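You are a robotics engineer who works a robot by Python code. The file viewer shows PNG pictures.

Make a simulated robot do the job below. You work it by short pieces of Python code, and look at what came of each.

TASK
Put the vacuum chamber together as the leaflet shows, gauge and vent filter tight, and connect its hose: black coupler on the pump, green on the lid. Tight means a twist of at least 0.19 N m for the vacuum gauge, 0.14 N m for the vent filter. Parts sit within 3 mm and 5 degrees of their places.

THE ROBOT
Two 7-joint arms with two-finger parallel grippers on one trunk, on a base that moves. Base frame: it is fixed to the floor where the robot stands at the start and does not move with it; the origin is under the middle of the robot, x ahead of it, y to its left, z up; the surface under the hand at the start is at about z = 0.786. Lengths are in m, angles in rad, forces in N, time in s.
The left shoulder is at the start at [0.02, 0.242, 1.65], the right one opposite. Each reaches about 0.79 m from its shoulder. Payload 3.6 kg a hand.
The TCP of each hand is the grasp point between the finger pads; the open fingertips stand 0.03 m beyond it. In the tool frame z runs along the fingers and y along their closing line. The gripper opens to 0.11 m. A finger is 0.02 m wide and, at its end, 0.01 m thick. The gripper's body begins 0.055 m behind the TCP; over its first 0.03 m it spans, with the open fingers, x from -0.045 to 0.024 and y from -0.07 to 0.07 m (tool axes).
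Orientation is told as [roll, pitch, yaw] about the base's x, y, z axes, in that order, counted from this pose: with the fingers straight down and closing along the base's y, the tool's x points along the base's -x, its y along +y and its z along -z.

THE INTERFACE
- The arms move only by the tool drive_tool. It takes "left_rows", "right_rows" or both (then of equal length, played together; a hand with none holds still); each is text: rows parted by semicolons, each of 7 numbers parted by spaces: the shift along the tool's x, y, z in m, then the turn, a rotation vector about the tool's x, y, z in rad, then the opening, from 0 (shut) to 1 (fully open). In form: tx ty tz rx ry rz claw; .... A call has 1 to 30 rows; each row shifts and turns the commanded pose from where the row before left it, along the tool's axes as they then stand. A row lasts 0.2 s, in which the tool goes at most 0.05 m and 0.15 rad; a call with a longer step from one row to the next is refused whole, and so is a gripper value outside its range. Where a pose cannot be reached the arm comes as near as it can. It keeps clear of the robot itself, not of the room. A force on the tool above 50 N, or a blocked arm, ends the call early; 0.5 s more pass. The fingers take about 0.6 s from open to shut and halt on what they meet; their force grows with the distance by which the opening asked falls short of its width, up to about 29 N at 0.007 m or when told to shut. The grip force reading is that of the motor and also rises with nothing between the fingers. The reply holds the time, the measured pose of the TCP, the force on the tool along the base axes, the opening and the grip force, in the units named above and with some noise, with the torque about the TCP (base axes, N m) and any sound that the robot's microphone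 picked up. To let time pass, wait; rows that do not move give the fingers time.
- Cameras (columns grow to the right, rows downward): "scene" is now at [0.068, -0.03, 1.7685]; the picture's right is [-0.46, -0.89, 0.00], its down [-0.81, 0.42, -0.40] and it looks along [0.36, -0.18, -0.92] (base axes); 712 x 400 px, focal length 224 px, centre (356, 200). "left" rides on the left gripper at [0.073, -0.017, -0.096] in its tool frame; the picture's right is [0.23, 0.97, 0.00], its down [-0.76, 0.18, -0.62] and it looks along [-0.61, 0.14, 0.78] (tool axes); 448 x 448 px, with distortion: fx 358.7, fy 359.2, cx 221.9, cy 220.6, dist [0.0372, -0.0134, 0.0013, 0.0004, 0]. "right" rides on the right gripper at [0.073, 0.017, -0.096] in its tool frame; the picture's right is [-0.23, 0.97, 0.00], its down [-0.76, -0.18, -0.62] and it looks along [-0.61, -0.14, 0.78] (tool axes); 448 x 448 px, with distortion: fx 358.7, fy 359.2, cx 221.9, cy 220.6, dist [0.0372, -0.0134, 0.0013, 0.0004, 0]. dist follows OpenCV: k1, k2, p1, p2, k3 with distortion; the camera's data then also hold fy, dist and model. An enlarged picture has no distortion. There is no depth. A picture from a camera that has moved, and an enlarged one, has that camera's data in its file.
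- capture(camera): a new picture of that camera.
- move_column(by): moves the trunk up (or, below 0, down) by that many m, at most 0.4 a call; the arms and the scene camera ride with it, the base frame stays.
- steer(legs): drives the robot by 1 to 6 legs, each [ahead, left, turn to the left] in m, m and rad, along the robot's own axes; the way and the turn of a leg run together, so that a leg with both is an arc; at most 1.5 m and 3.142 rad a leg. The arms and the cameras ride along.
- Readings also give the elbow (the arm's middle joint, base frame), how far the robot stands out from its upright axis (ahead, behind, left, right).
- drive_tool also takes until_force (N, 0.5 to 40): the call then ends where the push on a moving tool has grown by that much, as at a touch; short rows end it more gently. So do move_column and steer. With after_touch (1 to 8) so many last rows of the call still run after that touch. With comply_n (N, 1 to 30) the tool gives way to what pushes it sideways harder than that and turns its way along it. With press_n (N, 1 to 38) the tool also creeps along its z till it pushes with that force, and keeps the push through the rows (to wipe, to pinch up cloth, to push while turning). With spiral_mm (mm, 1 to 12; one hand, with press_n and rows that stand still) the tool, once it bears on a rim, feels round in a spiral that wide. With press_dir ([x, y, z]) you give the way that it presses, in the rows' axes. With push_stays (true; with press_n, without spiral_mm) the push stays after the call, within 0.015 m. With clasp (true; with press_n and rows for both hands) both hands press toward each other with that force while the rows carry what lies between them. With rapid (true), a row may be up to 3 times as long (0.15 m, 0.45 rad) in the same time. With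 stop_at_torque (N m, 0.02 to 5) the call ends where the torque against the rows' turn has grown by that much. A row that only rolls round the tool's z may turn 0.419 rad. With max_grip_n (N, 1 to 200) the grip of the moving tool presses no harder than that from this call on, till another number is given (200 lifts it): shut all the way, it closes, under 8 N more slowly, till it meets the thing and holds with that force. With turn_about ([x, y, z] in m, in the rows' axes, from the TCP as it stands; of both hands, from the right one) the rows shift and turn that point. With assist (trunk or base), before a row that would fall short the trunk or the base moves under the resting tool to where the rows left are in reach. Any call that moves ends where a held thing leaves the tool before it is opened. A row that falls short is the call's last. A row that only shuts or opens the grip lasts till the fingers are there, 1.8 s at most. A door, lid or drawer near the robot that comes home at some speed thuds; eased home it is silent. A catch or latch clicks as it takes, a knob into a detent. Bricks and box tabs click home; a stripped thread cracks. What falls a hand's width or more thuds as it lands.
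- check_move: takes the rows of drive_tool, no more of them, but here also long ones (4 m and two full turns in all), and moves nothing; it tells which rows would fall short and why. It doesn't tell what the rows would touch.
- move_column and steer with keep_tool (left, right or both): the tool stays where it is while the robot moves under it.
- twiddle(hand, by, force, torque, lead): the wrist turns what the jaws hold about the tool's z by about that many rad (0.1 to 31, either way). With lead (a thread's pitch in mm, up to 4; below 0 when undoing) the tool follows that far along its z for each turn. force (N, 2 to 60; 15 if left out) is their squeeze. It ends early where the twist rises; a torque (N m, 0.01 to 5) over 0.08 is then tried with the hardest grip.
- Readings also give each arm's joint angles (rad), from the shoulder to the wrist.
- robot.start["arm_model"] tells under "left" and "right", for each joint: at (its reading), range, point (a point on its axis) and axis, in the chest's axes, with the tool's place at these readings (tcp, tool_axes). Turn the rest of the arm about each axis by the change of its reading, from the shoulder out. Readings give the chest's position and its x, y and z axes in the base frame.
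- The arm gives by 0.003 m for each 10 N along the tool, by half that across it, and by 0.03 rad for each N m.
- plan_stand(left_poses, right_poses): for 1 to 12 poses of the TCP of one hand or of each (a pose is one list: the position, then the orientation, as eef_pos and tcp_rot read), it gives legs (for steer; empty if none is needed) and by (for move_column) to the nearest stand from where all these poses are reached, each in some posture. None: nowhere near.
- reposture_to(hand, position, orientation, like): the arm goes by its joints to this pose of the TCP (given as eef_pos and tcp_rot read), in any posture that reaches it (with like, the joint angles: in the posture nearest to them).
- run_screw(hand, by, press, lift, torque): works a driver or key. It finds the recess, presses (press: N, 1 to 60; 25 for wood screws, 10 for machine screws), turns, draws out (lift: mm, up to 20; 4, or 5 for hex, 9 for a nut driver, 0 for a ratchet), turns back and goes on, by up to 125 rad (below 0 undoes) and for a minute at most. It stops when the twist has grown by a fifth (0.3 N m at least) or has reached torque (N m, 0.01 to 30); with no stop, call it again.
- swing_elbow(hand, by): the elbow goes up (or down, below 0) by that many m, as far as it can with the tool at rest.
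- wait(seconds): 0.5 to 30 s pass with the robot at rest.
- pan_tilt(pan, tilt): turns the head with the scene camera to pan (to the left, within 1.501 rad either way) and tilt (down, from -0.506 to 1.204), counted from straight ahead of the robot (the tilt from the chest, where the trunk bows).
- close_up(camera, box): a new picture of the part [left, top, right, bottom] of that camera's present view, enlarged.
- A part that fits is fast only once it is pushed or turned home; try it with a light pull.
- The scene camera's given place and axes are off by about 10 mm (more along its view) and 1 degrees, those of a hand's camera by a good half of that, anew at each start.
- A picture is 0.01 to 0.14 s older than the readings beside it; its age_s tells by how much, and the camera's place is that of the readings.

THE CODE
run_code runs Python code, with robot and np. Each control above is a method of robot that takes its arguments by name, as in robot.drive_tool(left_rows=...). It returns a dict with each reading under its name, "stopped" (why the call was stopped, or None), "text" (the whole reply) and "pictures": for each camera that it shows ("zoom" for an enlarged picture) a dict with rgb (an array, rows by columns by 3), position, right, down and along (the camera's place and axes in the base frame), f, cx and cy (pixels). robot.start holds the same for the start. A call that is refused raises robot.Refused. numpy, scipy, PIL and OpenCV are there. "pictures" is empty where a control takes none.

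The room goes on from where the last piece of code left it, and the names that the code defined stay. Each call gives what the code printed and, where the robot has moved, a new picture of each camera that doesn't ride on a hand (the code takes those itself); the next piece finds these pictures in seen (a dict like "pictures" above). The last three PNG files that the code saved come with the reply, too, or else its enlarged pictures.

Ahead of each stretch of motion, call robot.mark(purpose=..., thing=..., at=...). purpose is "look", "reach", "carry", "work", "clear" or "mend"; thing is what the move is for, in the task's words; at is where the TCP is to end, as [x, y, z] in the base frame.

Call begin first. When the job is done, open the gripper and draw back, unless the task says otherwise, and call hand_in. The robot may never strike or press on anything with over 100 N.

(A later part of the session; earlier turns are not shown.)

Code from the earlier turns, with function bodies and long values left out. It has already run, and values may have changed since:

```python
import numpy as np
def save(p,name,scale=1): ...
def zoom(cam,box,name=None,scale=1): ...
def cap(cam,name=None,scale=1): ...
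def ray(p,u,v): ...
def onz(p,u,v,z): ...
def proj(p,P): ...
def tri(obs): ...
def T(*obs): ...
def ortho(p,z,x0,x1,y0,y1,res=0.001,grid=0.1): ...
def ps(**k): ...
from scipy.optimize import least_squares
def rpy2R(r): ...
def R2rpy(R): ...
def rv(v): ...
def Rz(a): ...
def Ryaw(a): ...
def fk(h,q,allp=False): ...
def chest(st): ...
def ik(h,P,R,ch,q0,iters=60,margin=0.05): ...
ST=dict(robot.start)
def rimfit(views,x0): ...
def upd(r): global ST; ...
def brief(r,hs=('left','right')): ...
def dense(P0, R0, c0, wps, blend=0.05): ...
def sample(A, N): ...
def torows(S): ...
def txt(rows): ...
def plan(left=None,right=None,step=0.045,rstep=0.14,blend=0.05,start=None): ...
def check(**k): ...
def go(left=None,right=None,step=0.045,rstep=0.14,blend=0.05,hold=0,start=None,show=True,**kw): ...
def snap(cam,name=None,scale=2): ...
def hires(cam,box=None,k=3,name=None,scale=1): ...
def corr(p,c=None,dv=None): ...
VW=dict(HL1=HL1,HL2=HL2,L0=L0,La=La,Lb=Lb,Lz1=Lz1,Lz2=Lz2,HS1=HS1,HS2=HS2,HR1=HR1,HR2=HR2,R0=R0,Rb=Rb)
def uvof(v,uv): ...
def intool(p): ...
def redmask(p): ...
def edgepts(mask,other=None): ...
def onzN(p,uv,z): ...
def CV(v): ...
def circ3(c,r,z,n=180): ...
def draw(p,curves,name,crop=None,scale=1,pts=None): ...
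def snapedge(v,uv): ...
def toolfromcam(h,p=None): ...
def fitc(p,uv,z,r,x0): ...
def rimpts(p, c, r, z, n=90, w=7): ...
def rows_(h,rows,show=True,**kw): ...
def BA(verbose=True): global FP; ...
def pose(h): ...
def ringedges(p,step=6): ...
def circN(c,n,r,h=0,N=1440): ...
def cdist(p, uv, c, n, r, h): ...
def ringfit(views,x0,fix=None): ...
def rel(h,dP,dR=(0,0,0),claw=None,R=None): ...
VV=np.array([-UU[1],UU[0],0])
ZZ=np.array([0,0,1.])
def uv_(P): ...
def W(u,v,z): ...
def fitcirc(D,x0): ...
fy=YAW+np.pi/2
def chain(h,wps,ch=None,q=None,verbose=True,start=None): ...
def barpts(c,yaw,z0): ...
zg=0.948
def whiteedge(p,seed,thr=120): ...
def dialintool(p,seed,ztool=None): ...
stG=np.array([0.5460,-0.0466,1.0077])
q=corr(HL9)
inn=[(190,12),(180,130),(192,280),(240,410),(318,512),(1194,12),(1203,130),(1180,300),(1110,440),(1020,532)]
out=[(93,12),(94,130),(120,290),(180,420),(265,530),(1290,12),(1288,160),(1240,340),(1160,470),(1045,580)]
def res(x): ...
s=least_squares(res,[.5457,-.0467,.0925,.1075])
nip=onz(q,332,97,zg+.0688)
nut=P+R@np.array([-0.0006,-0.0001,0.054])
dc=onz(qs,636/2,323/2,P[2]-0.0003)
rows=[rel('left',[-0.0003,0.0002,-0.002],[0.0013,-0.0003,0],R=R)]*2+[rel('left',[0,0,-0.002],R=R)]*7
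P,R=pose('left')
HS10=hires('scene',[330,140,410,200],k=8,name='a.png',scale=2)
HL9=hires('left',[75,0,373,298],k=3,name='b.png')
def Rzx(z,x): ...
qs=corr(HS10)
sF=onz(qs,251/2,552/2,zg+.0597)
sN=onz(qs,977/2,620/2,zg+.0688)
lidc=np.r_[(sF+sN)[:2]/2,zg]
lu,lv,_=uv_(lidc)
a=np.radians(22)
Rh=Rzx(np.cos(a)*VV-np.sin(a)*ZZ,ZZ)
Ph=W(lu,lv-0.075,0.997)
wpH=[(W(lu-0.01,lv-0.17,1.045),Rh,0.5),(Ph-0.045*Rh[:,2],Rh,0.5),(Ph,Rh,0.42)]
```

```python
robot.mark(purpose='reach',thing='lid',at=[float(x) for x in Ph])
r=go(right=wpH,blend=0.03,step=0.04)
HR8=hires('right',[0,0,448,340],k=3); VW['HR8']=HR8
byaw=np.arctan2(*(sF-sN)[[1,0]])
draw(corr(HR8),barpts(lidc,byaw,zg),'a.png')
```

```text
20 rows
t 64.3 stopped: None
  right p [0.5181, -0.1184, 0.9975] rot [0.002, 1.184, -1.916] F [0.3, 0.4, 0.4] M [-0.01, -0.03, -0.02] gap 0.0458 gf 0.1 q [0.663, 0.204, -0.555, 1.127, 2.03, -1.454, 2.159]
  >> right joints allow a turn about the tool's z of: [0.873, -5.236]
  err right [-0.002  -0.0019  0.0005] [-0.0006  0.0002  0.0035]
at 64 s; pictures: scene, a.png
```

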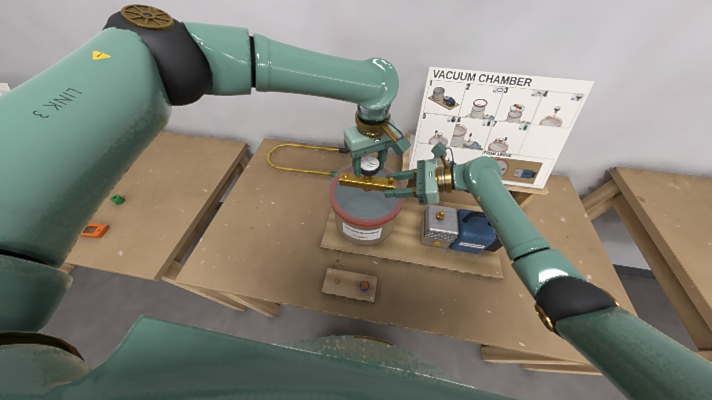

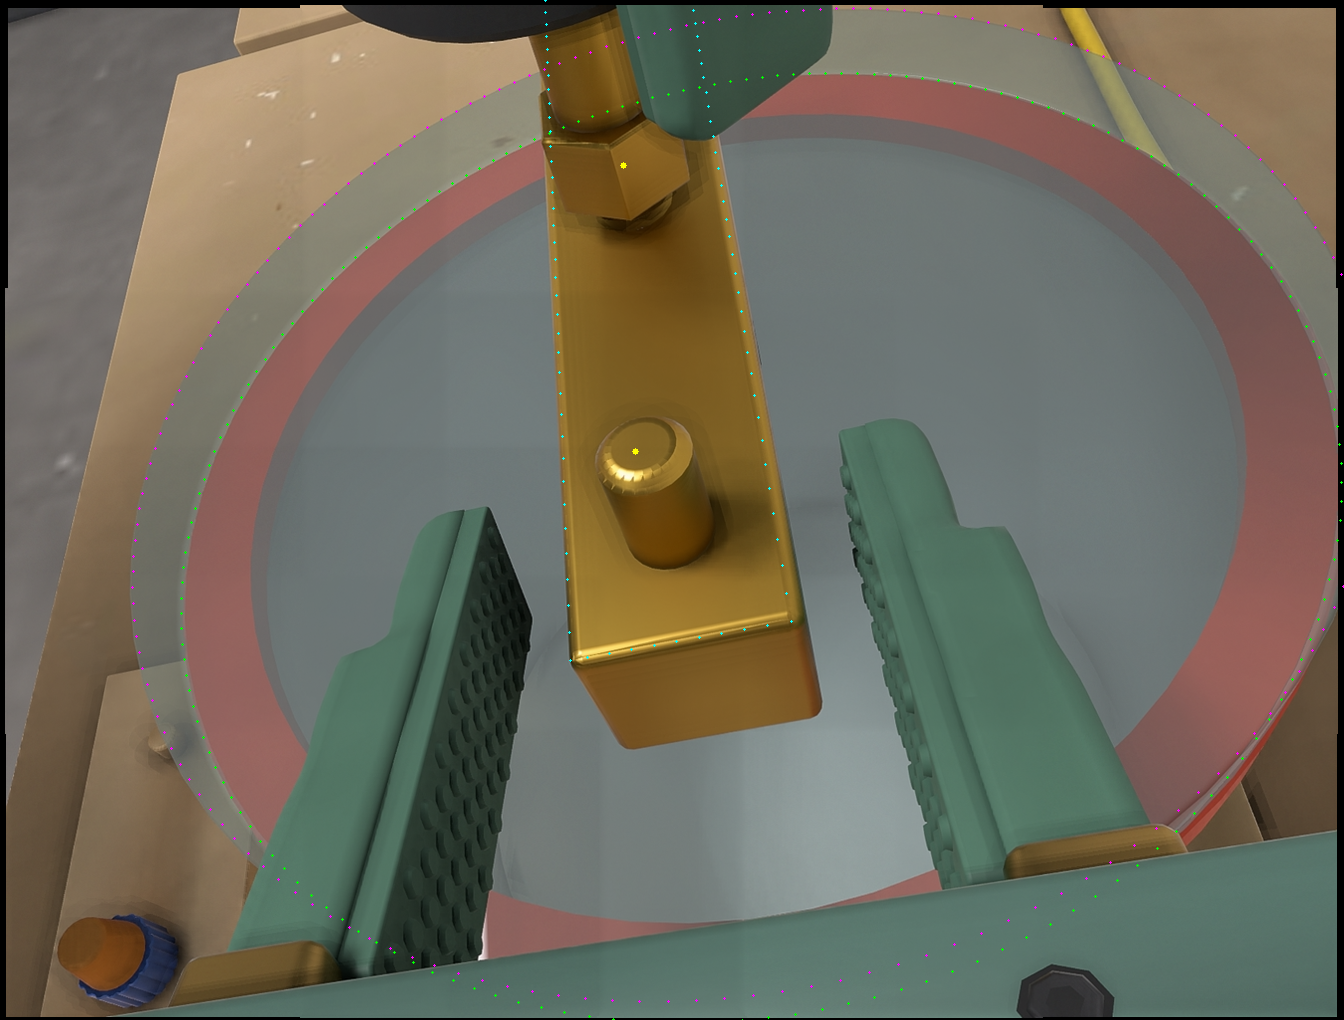

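```python
q=corr(HR8); P,R=pose('right')
pts=[onz(q,642,446,zg+.0688),(onz(q,572,660,zg+.0505)+onz(q,805,623,zg+.0505))/2,(onz(q,553,250,zg+.0505)+onz(q,741,250,zg+.0505))/2]
pt=[R.T@(p-P) for p in pts]; print(pt)
dy=(pt[0][1]+pt[1][1])/2; print(dy)
robot.mark(purpose='work',thing='lid',at=[float(x) for x in Ph])
r=rows_('right',[[0,dy,0.001,0,0,0,0.3],[0,0,0,0,0,0,0.0],[0,0,0,0,0,0,0],[0,0,0,0,0,0,0]]); brief(r,['left'])
HR9=hires('right',[75,0,373,298],k=3,name='a.png')
```

```text
[array([0.0242, 0.0017, 0.0084]), array([0.0019, 0.0015, 0.0021]), array([0.0272, 0.0019, 0.0646])]
0.0015655960856567495
t 65.4 stopped: None
  right p [0.5177, -0.1187, 0.9965] rot [-0.004, 1.185, -1.921] F [-2.9, -1.1, 0.1] M [0.03, -0.08, -0.1] gap 0.028 gf 28.8 q [0.667, 0.199, -0.555, 1.119, 2.028, -1.454, 2.154]
  >> right joints allow a turn about the tool's z of: [0.873, -5.236]
t 65.4 stopped: None
  left p [0.5443, -0.0473, 1.0614] rot [-0.003, -0.001, 0.249] F [2.1, 0.9, -1.1] M [-0.03, -0.02, -0.01] gap 0.0531 gf 28.9 q [1.688, 0.232, -1.93, 1.333, 2.15, -1.485, 2.098]
  >> right joints allow a turn about the tool's z of: [0.873, -5.236]
at 65 s; pictures: scene, a.png
```

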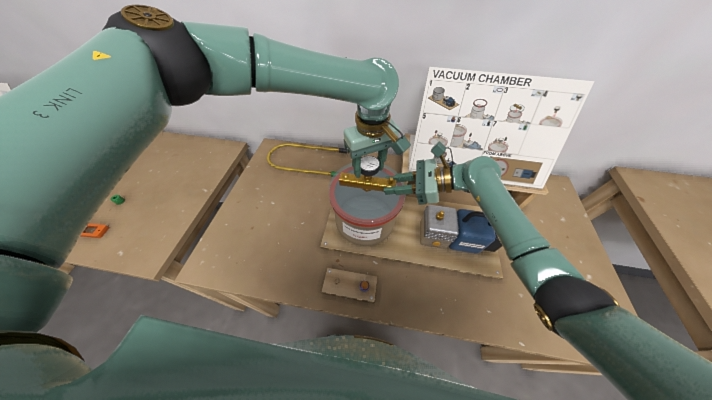

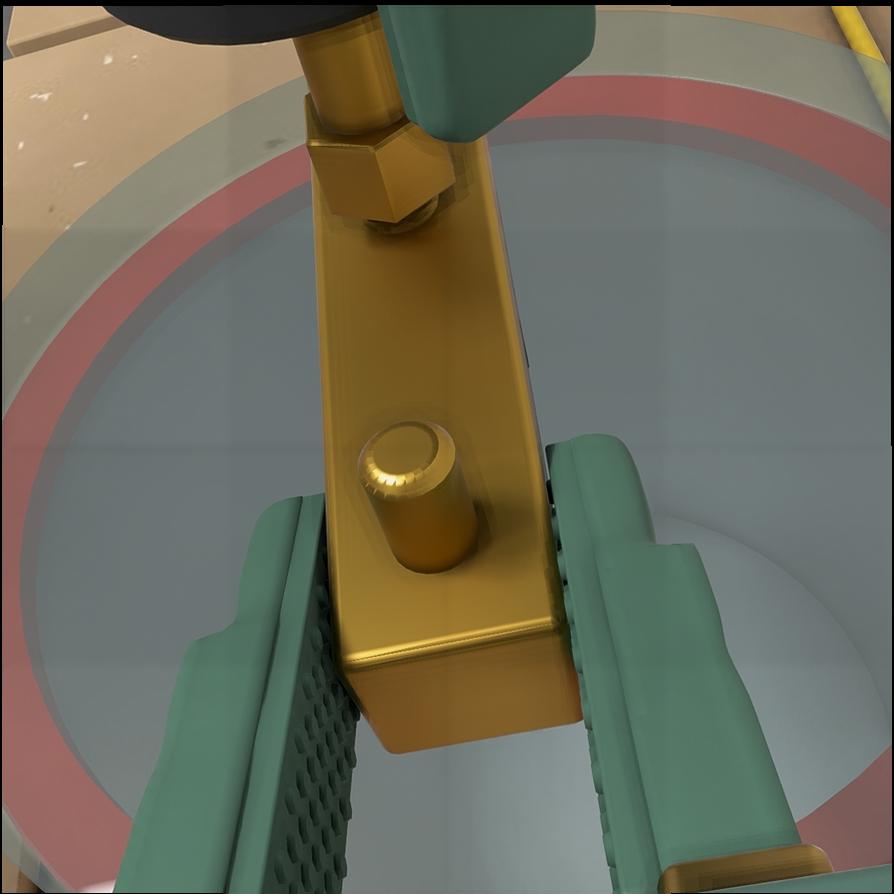

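```python
print(robot.check_move(left_rows=txt([[0,0,0,0,0,0.3,0]]*17))['text'])
robot.mark(purpose='work',thing='vacuum gauge',at=[0.545,-0.046,1.055])
r=rows_('left',[[0,0,0,0,0,0.15,0]]+[[0,0,0,0,0,0.27,0]]*13+[[0,0,0,0,0,0.1,0]],press_n=5,stop_at_torque=0.12,turn_about=[-0.0005,0,0]); brief(r,['right'])
print(pose('left')[0])
HR9=hires('right',[75,0,373,298],k=3,name='a.png'); HL10=hires('left',[0,0,448,370],k=3,name='b.png')
```

```text
every row is in reach
t 68.8 stopped: None
  left p [0.5447, -0.0474, 1.0608] rot [-0.001, 0.001, 2.783] F [0.6, 1.0, 3.2] M [0.07, 0.04, 0.05] gap 0.0531 gf 28.6 q [1.342, 0.258, -1.384, 1.325, 1.927, -1.97, -1.466]
  >> left joints allow a turn about the tool's z of: [1.571, -5.061]
t 68.8 stopped: None
  right p [0.5178, -0.1187, 0.9965] rot [0.0, 1.183, -1.92] F [-2.9, -2.0, -0.3] M [-0.02, -0.01, -0.07] gap 0.028 gf 29.0 q [0.667, 0.199, -0.555, 1.119, 2.026, -1.452, 2.155]
  >> left joints allow a turn about the tool's z of: [1.571, -5.061]
[ 0.5451 -0.0452  1.0592]
at 69 s; pictures: scene, a.png, b.png
```

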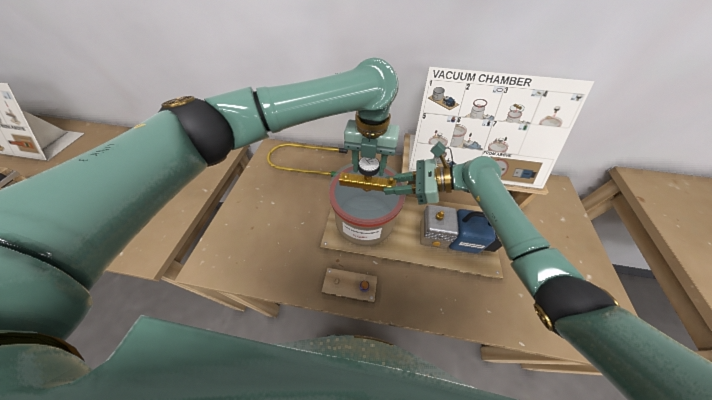

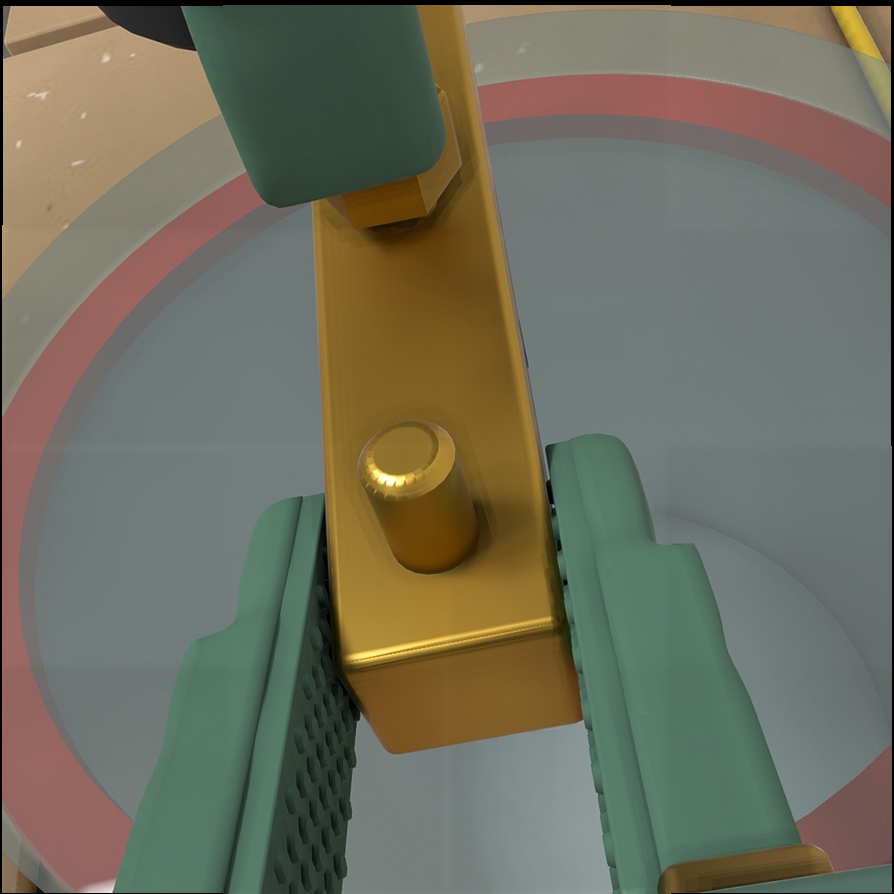

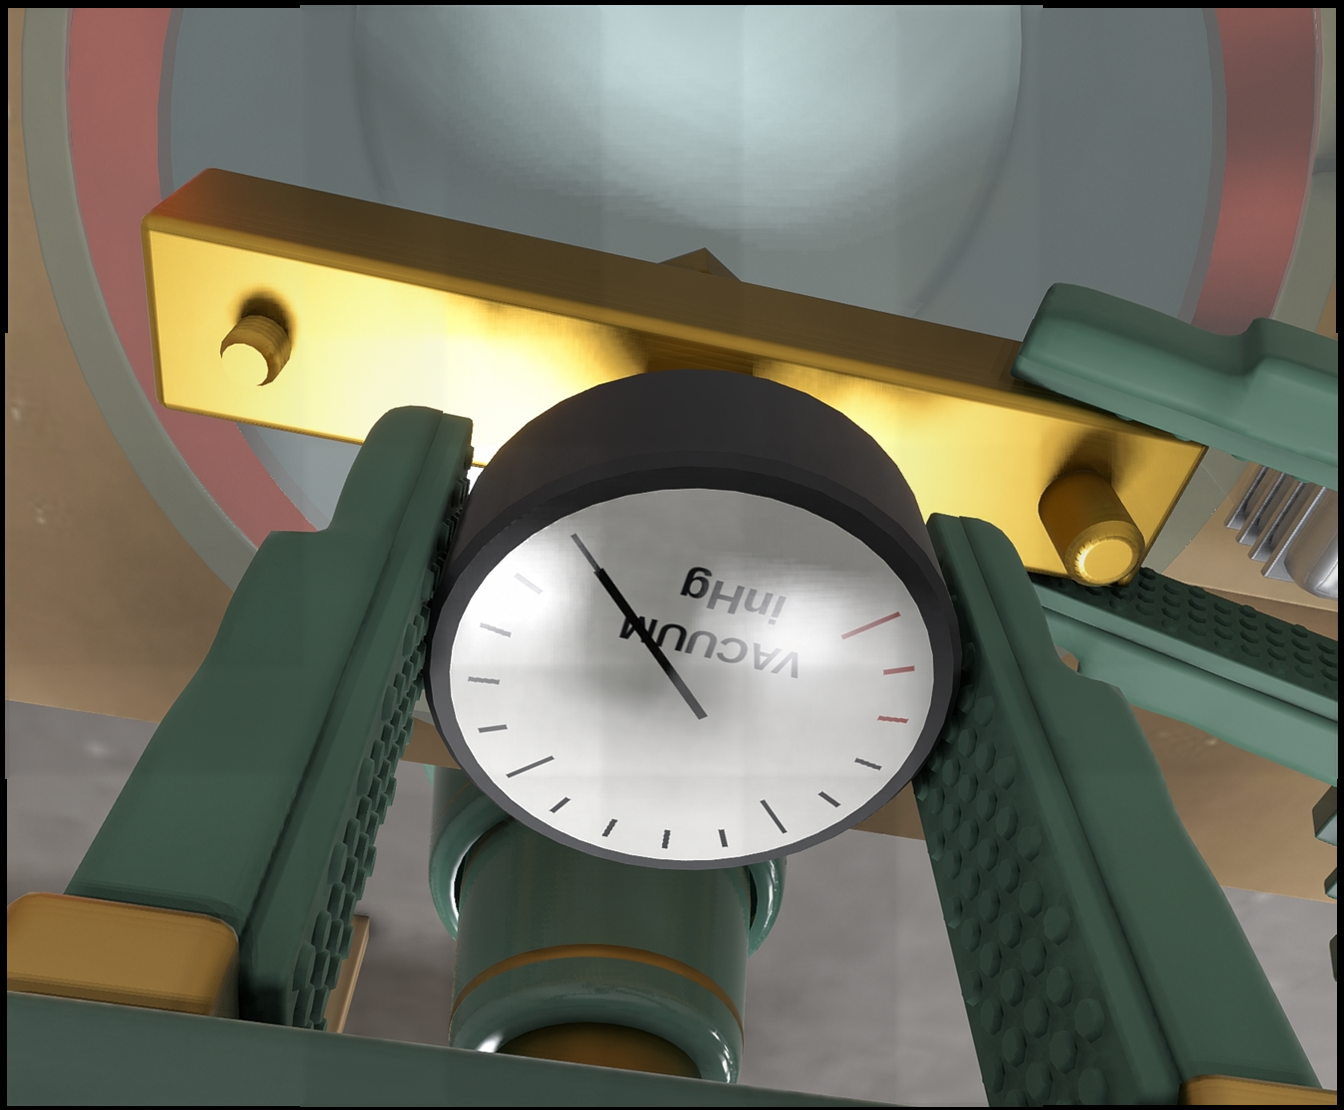

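```python
HS11=hires('scene',[330,140,410,200],k=8,name='a.png',scale=2)
def dialz(H,seed):
    q=corr(H); e=whiteedge(H,seed,120)
    s=least_squares(lambda x:np.hypot(*(onzN(q,e,1.06)[:,:2]-x[:2]).T)-0.02405,[.545,-.046],loss='cauchy',f_scale=0.0001); return uv_(s.x)
print(dialz(HS10,(320,215)),dialz(HS11,(320,205)))
q=corr(HR9)
for nm,px in(('flat now',[(352,228),(425,217)]),('vertex before',[(396,222)])):
    for u,v in px:
        o,d=ray(q,u,v); f=lambda t:np.hypot(*((o+t*d)[:2]-lidc[:2]))-0.0107
        t=least_squares(lambda t:f(t[0]),[0.10]).x[0]; print(nm,o+t*d)
q=corr(HL10)
for u,v in[(455,1000),(746,1000),(430,880),(786,880)]:
    o,d=ray(q,u,v); t=(0.02-uv_(o)[0])/uv_(d)[0]; print(uv_(o+t*d))
print(uv_(np.array(ST['robot x, y, heading'])*[1,1,0]))
```

```text
[0.5303 0.1426] [0.5293 0.1424]
flat now [ 0.5352 -0.0511  1.0049]
flat now [ 0.5443 -0.0568  1.0056]
vertex before [ 0.5404 -0.0559  1.0063]
[0.02   0.1716 0.7631]
[ 0.02   -0.01    0.7357]
[0.02   0.2023 0.6765]
[ 0.02   -0.0448  0.6308]
[ 0.0191  0.0887 -0.    ]
at 69 s; pictures: a.png
```

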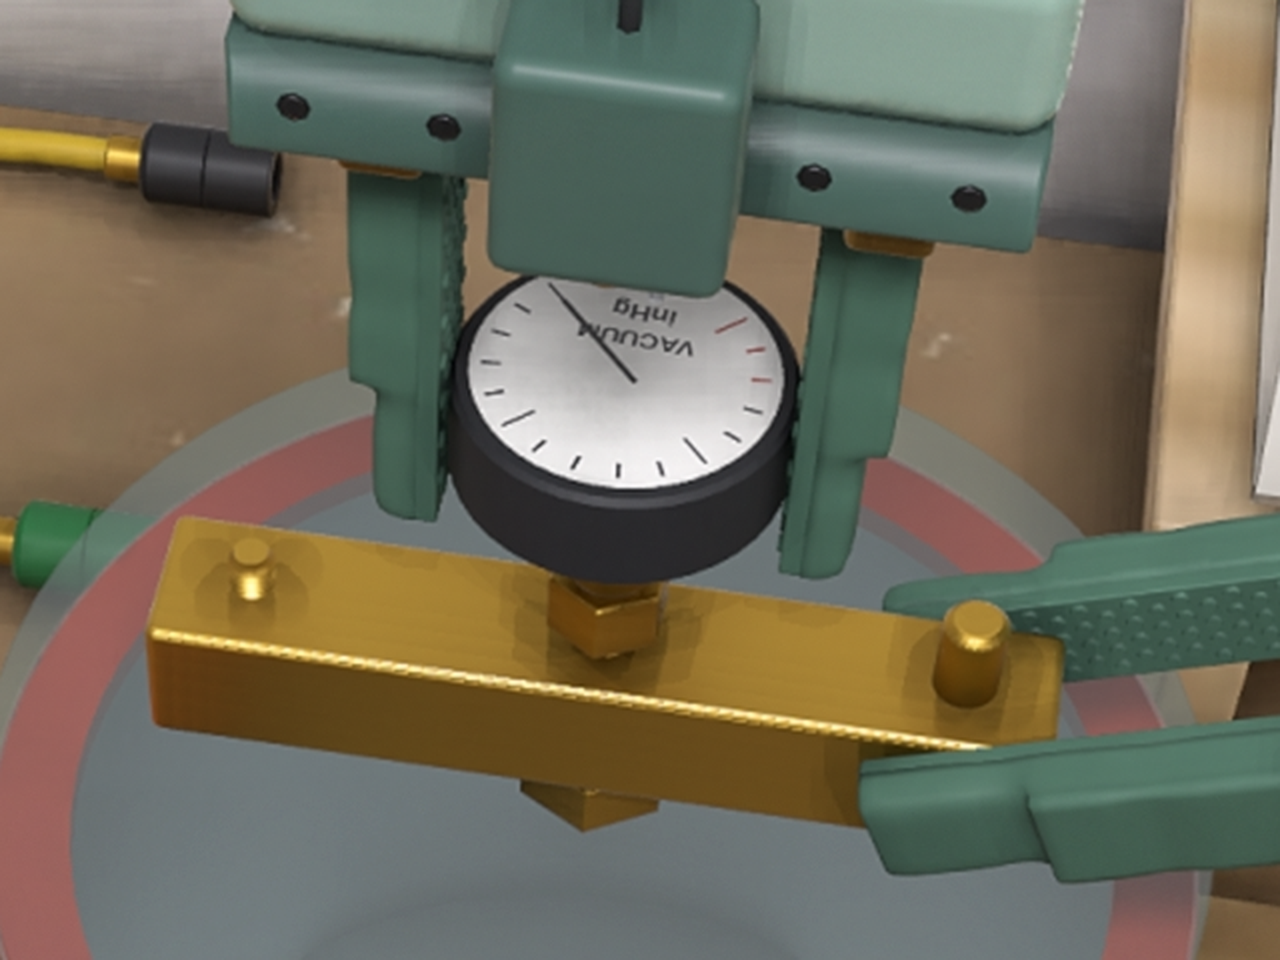

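```python
r=upd(robot.twiddle(hand='left',by=31,force=15,torque=0.28,lead=1.41)); brief(r)
print(pose('left')[0])
HS12=hires('scene',[330,140,410,200],k=8,name='a.png',scale=2); HR9=hires('right',[75,0,373,298],k=3,name='b.png')
```

```text
t 133.2 stopped: None
  left p [0.5463, -0.0462, 1.0576] rot [0.001, -0.011, 1.548] F [0.1, -0.5, 0.3] M [0.04, 0.0, 0.02] gap 0.0673 gf 0.0 q [1.225, 0.222, -1.206, 1.314, 1.862, -2.143, -2.651]
  right p [0.5201, -0.1177, 0.9956] rot [-0.001, 1.187, -1.916] F [-1.9, -1.5, 0.1] M [0.12, -0.08, 0.13] gap 0.028 gf 29.4 q [0.672, 0.197, -0.555, 1.112, 2.032, -1.457, 2.152]
  >> fingers rolled: 20.071
  >> strokes: 7
[ 0.5456 -0.0451  1.0554]
at 133 s; pictures: scene, a.png, b.png
```

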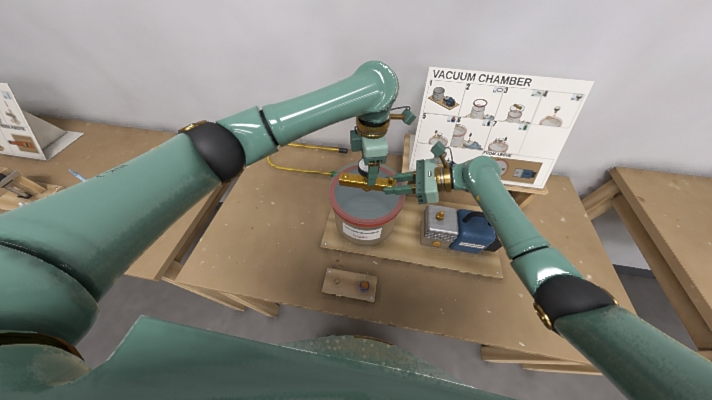

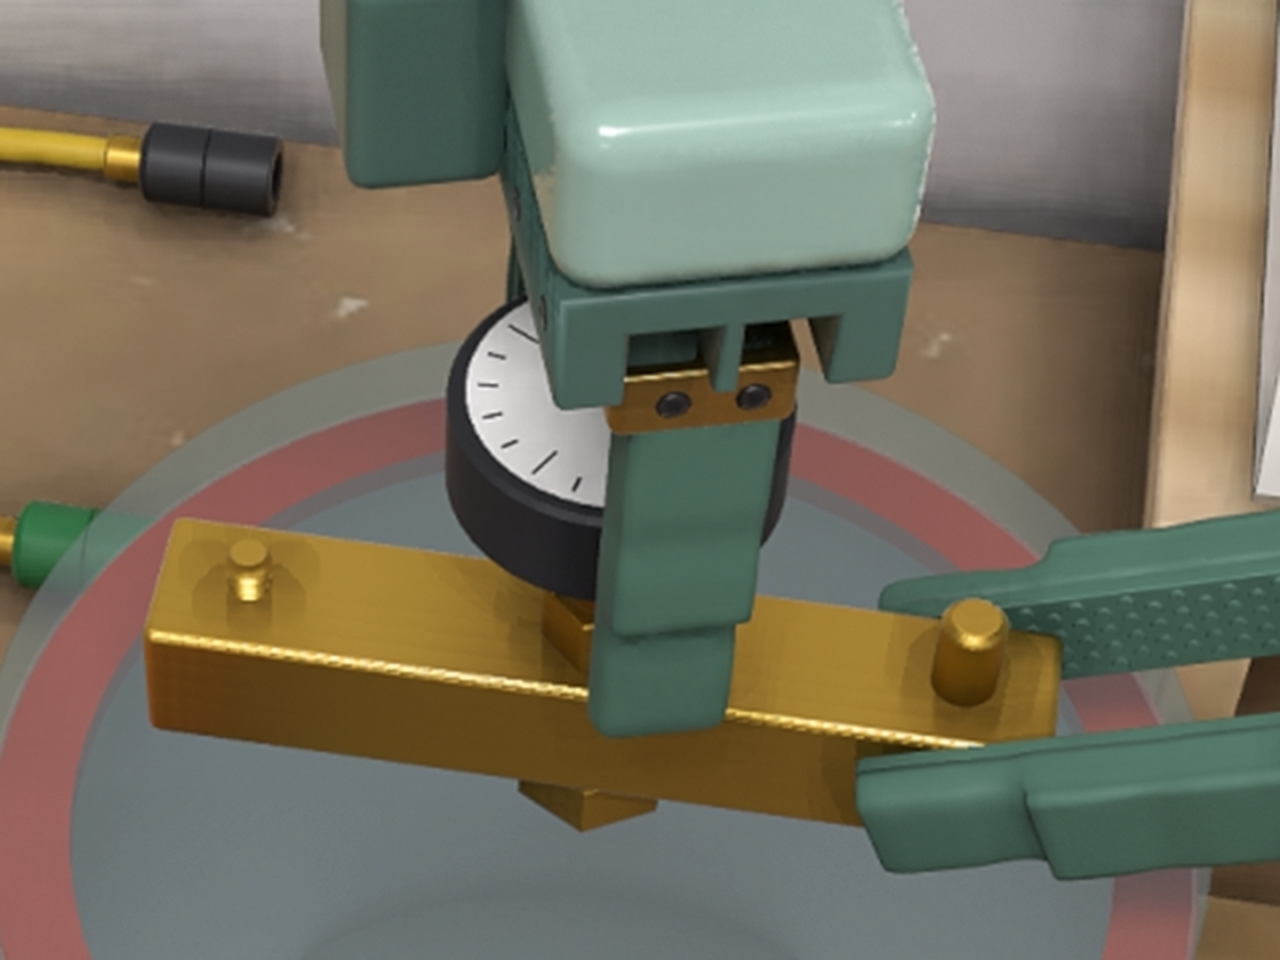

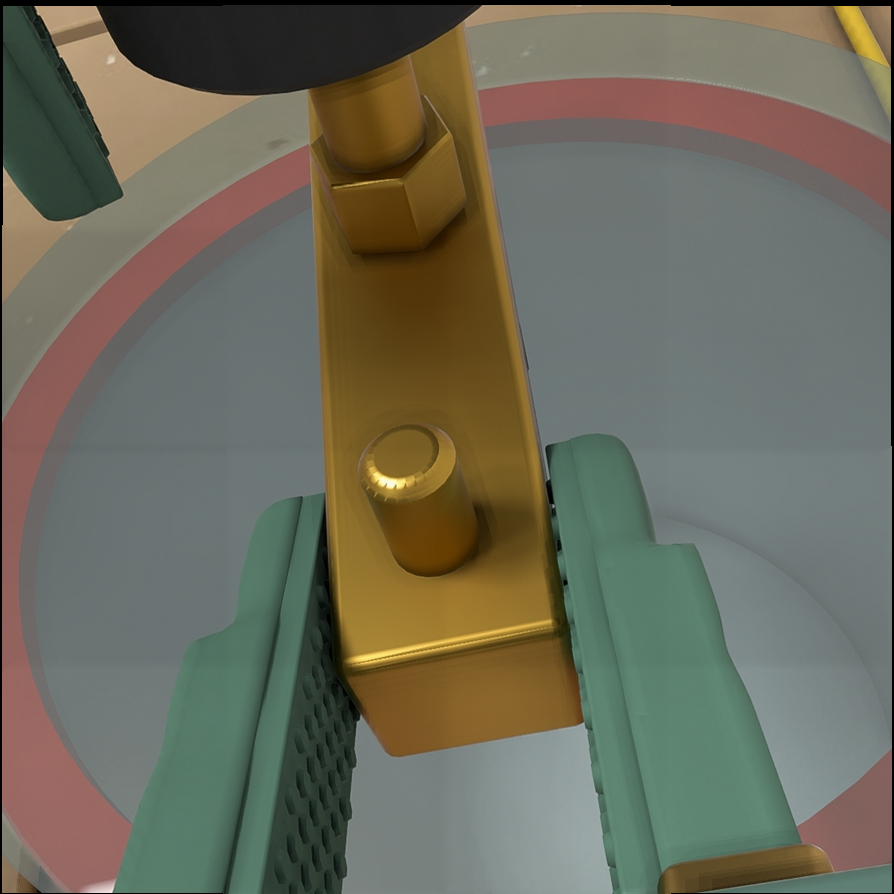

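```python
print(r['text'])
def nutz(H,px,c,rad=0.0107):
    q=corr(H)
    for u,v in px:
        o,d=ray(q,u,v); t=least_squares(lambda t:np.hypot(*((o+t[0]*d)[:2]-c[:2]))-rad,[0.10]).x[0]; print(o+t*d)
nutz(HR9,[(352,253),(418,250)],lidc)
z_=zoom('right',[165,35,245,115],'a.png',2)
HL11=hires('left',[0,0,448,370],k=3,name='b.png'); print(dialintool(HL11,(690,760)))
```

```text
t: 133.2
left_eef_pos: [0.5463, -0.0462, 1.0576]
left_tcp_rot: [0.001, -0.011, 1.548]
left_contact_force: [0.1, -0.5, 0.3]
left_mean force: [-0.13, -0.07, -0.68]
left_ft_torque: [0.04, 0.0, 0.02]
left_finger_gap: 0.0673
left_gripper_force: 0.0
left_joint angles: [1.225, 0.222, -1.206, 1.314, 1.862, -2.143, -2.651]
left_elbow: [0.4549, 0.2254, 1.2147]
right_eef_pos: [0.5201, -0.1177, 0.9956]
right_tcp_rot: [-0.001, 1.187, -1.916]
right_contact_force: [-1.9, -1.5, 0.1]
right_mean force: [-0.57, -0.92, 0.14]
right_ft_torque: [0.12, -0.08, 0.13]
right_finger_gap: 0.028
right_gripper_force: 29.4
right_joint angles: [0.672, 0.197, -0.555, 1.112, 2.032, -1.457, 2.152]
right_elbow: [0.1707, -0.2757, 1.0927]
trunk travel left (down, up): [-0.442, 0.321]
robot x, y, heading: [0.0482, 0.0769, -0.358]
stands out: [0.573, 0.299, 0.358, 0.361]
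chest position: [0.0654, 0.0655, 1.3278]
chest axes: [[0.9366, -0.3465, -0.0512], [0.347, 0.9379, 0.0002], [0.048, -0.0179, 0.9987]]
head pan, tilt: [0.199, 0.951]
fingers rolled: 20.071
strokes: 7
[ 0.5348 -0.0503  1.0014]
[ 0.5429 -0.0566  1.0019]
(array([-0.0002,  0.0003,  0.0004,  0.0081, -0.0015]), np.float64(2.7878400027048222e-05))
at 133 s; pictures: a.png, b.png
```

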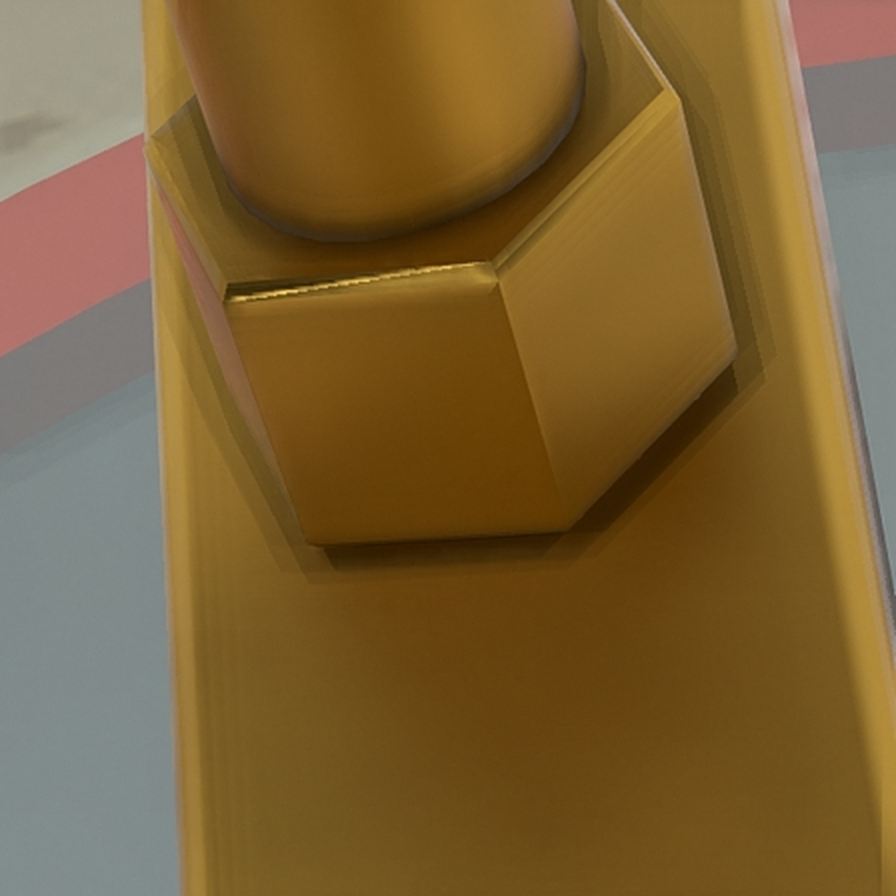

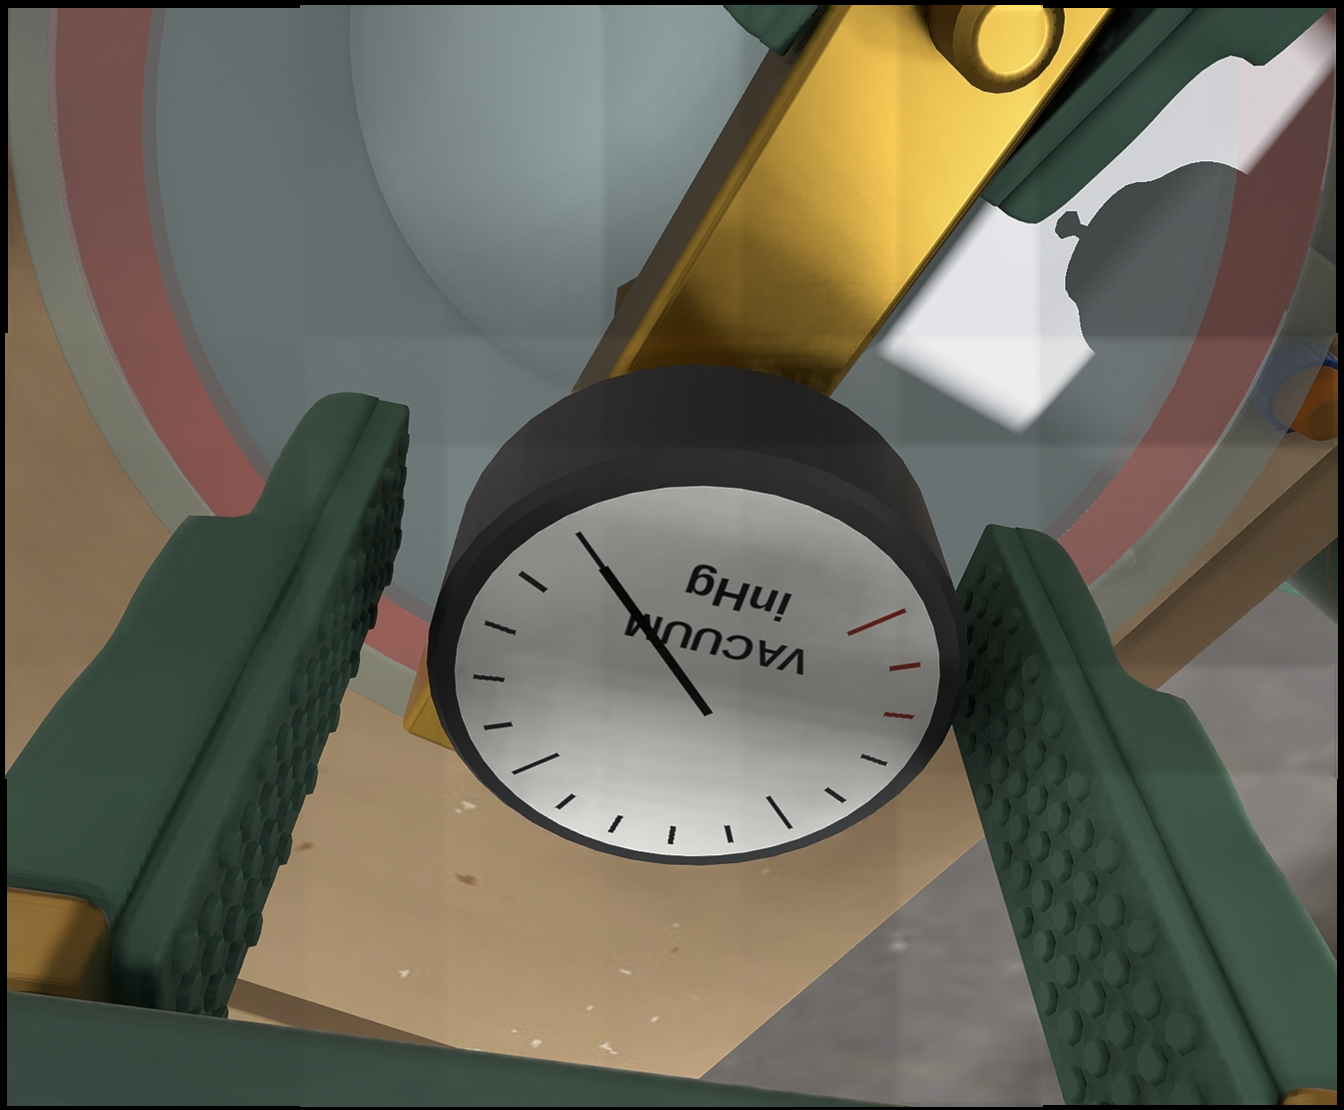

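```python
r=upd(robot.twiddle(hand='left',by=20,force=15,torque=0.28,lead=1.41)); brief(r)
print(pose('left')[0])
HS12=hires('scene',[330,140,410,200],k=8,name='a.png',scale=2); z_=zoom('right',[165,35,245,115],'b.png',2); HL11=hires('left',[75,75,373,373],k=3,name='c.png')
```

```text
t 162.7 stopped: the twist at the wrist rose to the torque asked for
  left p [0.5454, -0.0453, 1.058] rot [-0.002, 0.018, -1.84] F [0.4, -0.1, -0.5] M [0.01, -0.01, 0.01] gap 0.0679 gf 0.0 q [1.438, 0.26, -1.545, 1.314, 1.981, -1.843, 0.155]
  right p [0.5204, -0.1176, 0.9957] rot [-0.001, 1.186, -1.921] F [-0.4, -1.2, 0.8] M [0.03, -0.02, -0.09] gap 0.028 gf 29.4 q [0.668, 0.197, -0.555, 1.117, 2.026, -1.45, 2.155]
  >> fingers rolled: 3.264
  >> strokes: 4
  >> stopped: the twist at the wrist rose to the torque asked for
[ 0.5457 -0.0447  1.059 ]
at 163 s; pictures: scene, a.png, b.png, c.png
```

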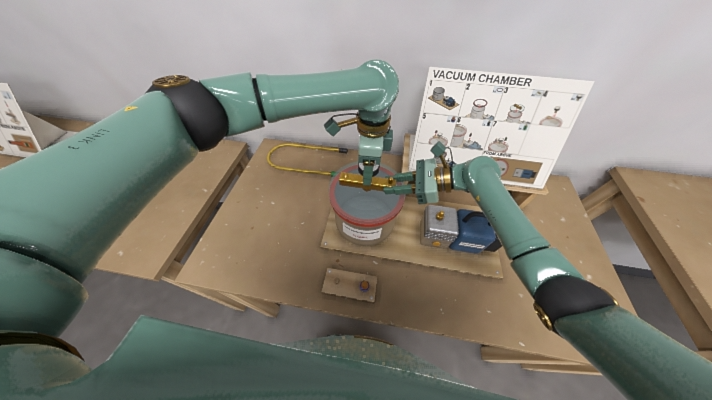

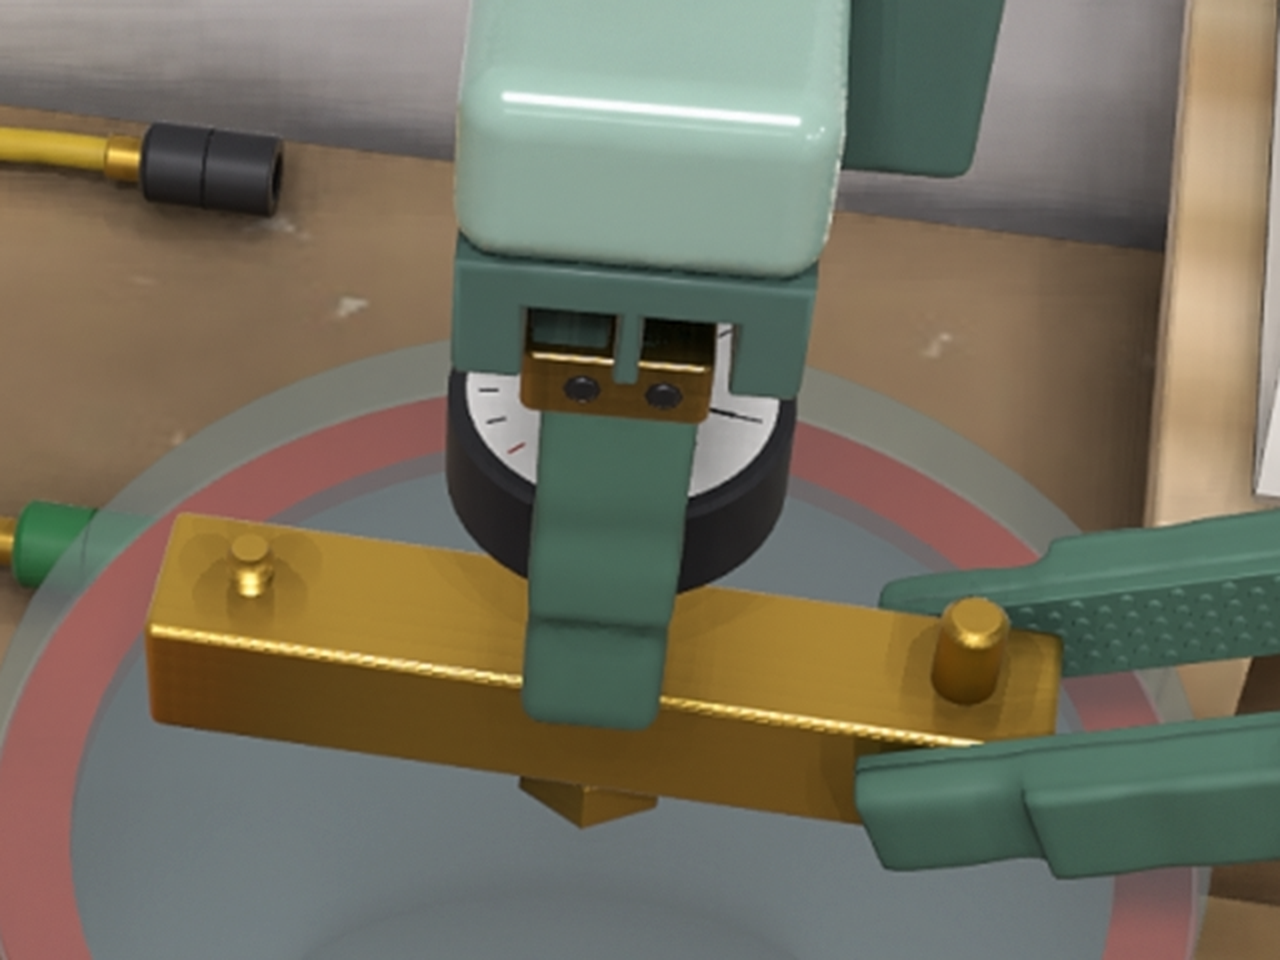

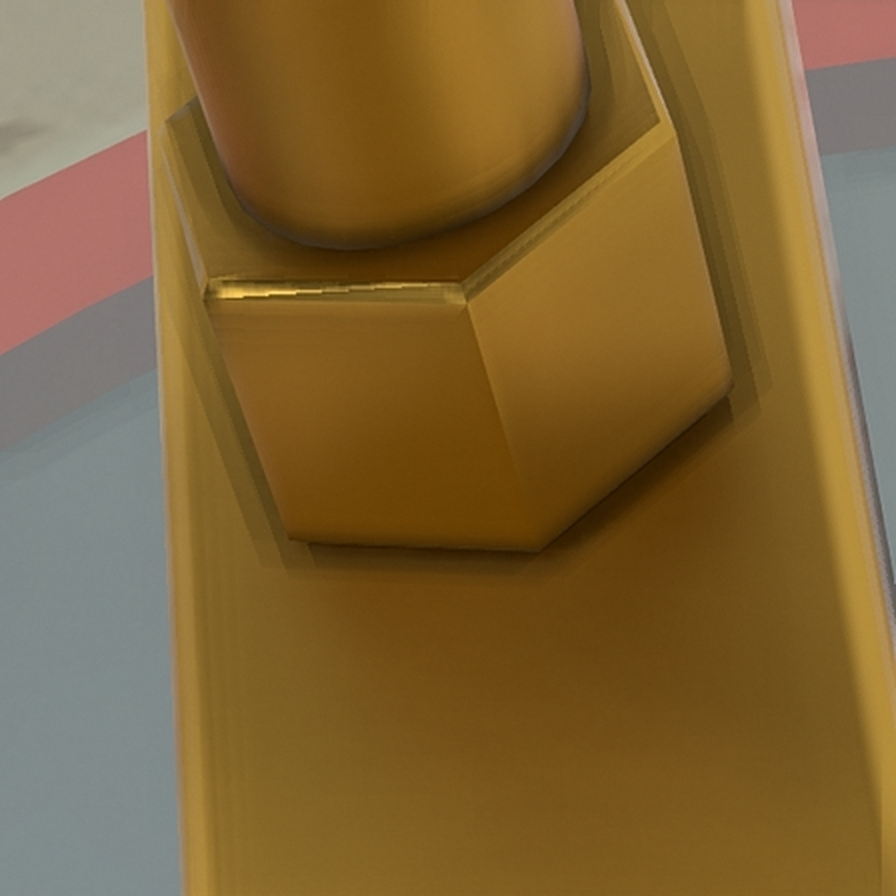

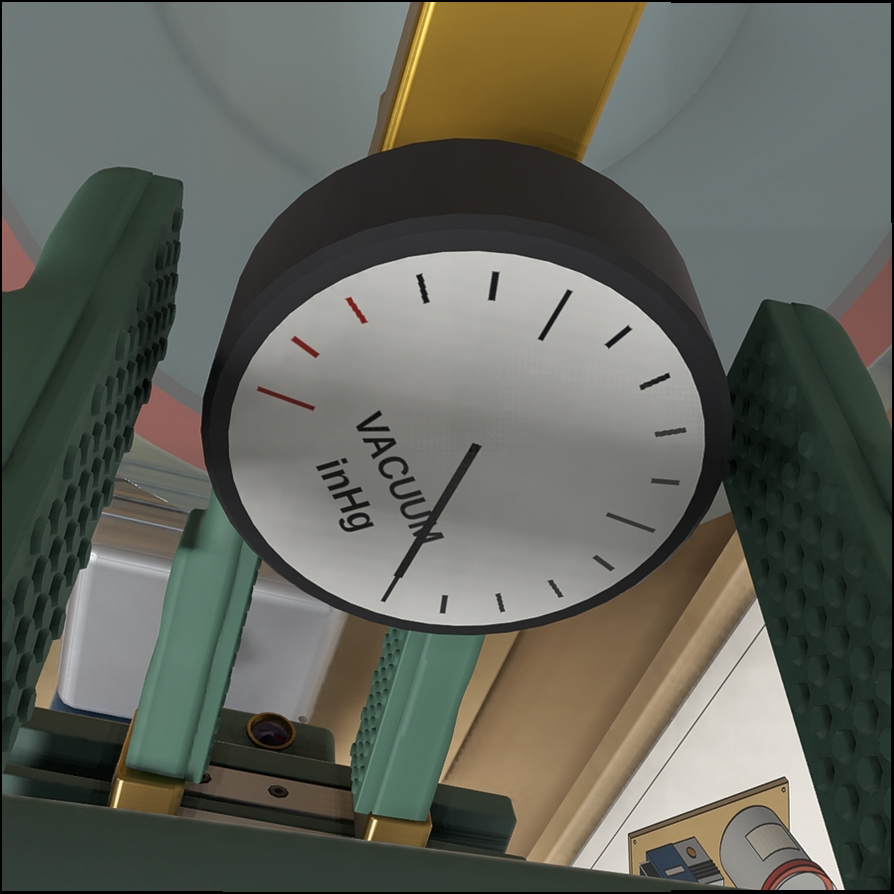

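```python
dd=dialintool(HL11,(450,500))[0]; print(dd)
def needle(H):
    # world angle of the needle from the hand picture
    q=corr(H); P,R=pose('left'); a=H['rgb'].astype(int)
    c=P+R@dd[:3]; best=[]
    for an in np.radians(np.arange(0,360,0.25)):
        pts=c+np.outer(np.linspace(0.004,0.016,14),[np.cos(an),np.sin(an),0]); uv=proj(q,pts).round().astype(int)
        best.append(a[uv[:,1],uv[:,0]].sum(1).mean())
    best=np.array(best); m=best<best.min()+25; an=np.radians(np.arange(0,360,0.25))[m]
    return np.arctan2(np.sin(an).mean(),np.cos(an).mean())
n0=needle(HL11); print('needle',n0)
r=rows_('left',[[float(dd[0]),float(dd[1]),0,0,0,0,0.5],[0,0,0,0,0,0,0],[0,0,0,0,0,0,0]],max_grip_n=200)
r=rows_('left',[[0,0,0,0,0,0.008,0]]*4+[[0,0,0,0,0,0,0]]*3); brief(r,['right'])
HL12=hires('left',[75,75,373,373],k=3); dd=dialintool(HL12,(450,500))[0]; print('needle',needle(HL12))
```

```text
[-0.0008 -0.0001  0.0023 -0.0206 -0.0007]
needle -2.0463985479633515
t 163.8 stopped: None
  left p [0.5454, -0.0455, 1.0584] rot [-0.002, 0.018, -1.84] F [1.6, 0.1, 1.3] M [-0.03, 0.0, 0.0] gap 0.0524 gf 29.2 q [1.438, 0.26, -1.545, 1.312, 1.983, -1.845, 0.157]
  >> left joints allow a turn about the tool's z of: [3.316, -3.316]
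t 165.3 stopped: None
  left p [0.5454, -0.0455, 1.0584] rot [-0.001, 0.019, -1.856] F [1.7, 1.6, 1.3] M [-0.02, 0.0, 0.33] gap 0.0524 gf 29.4 q [1.436, 0.26, -1.541, 1.312, 1.981, -1.847, 0.138]
  >> left joints allow a turn about the tool's z of: [3.316, -3.316]
t 165.3 stopped: None
  right p [0.5203, -0.1176, 0.9957] rot [-0.003, 1.182, -1.92] F [-0.9, -0.7, 1.3] M [-0.07, -0.01, -0.23] gap 0.028 gf 29.0 q [0.668, 0.199, -0.555, 1.117, 2.026, -1.45, 2.155]
  >> left joints allow a turn about the tool's z of: [3.316, -3.316]
needle -2.063851840483295
at 165 s; pictures: scene, 631_zoom.png, 632_zoom.png, 633_zoom.png
```

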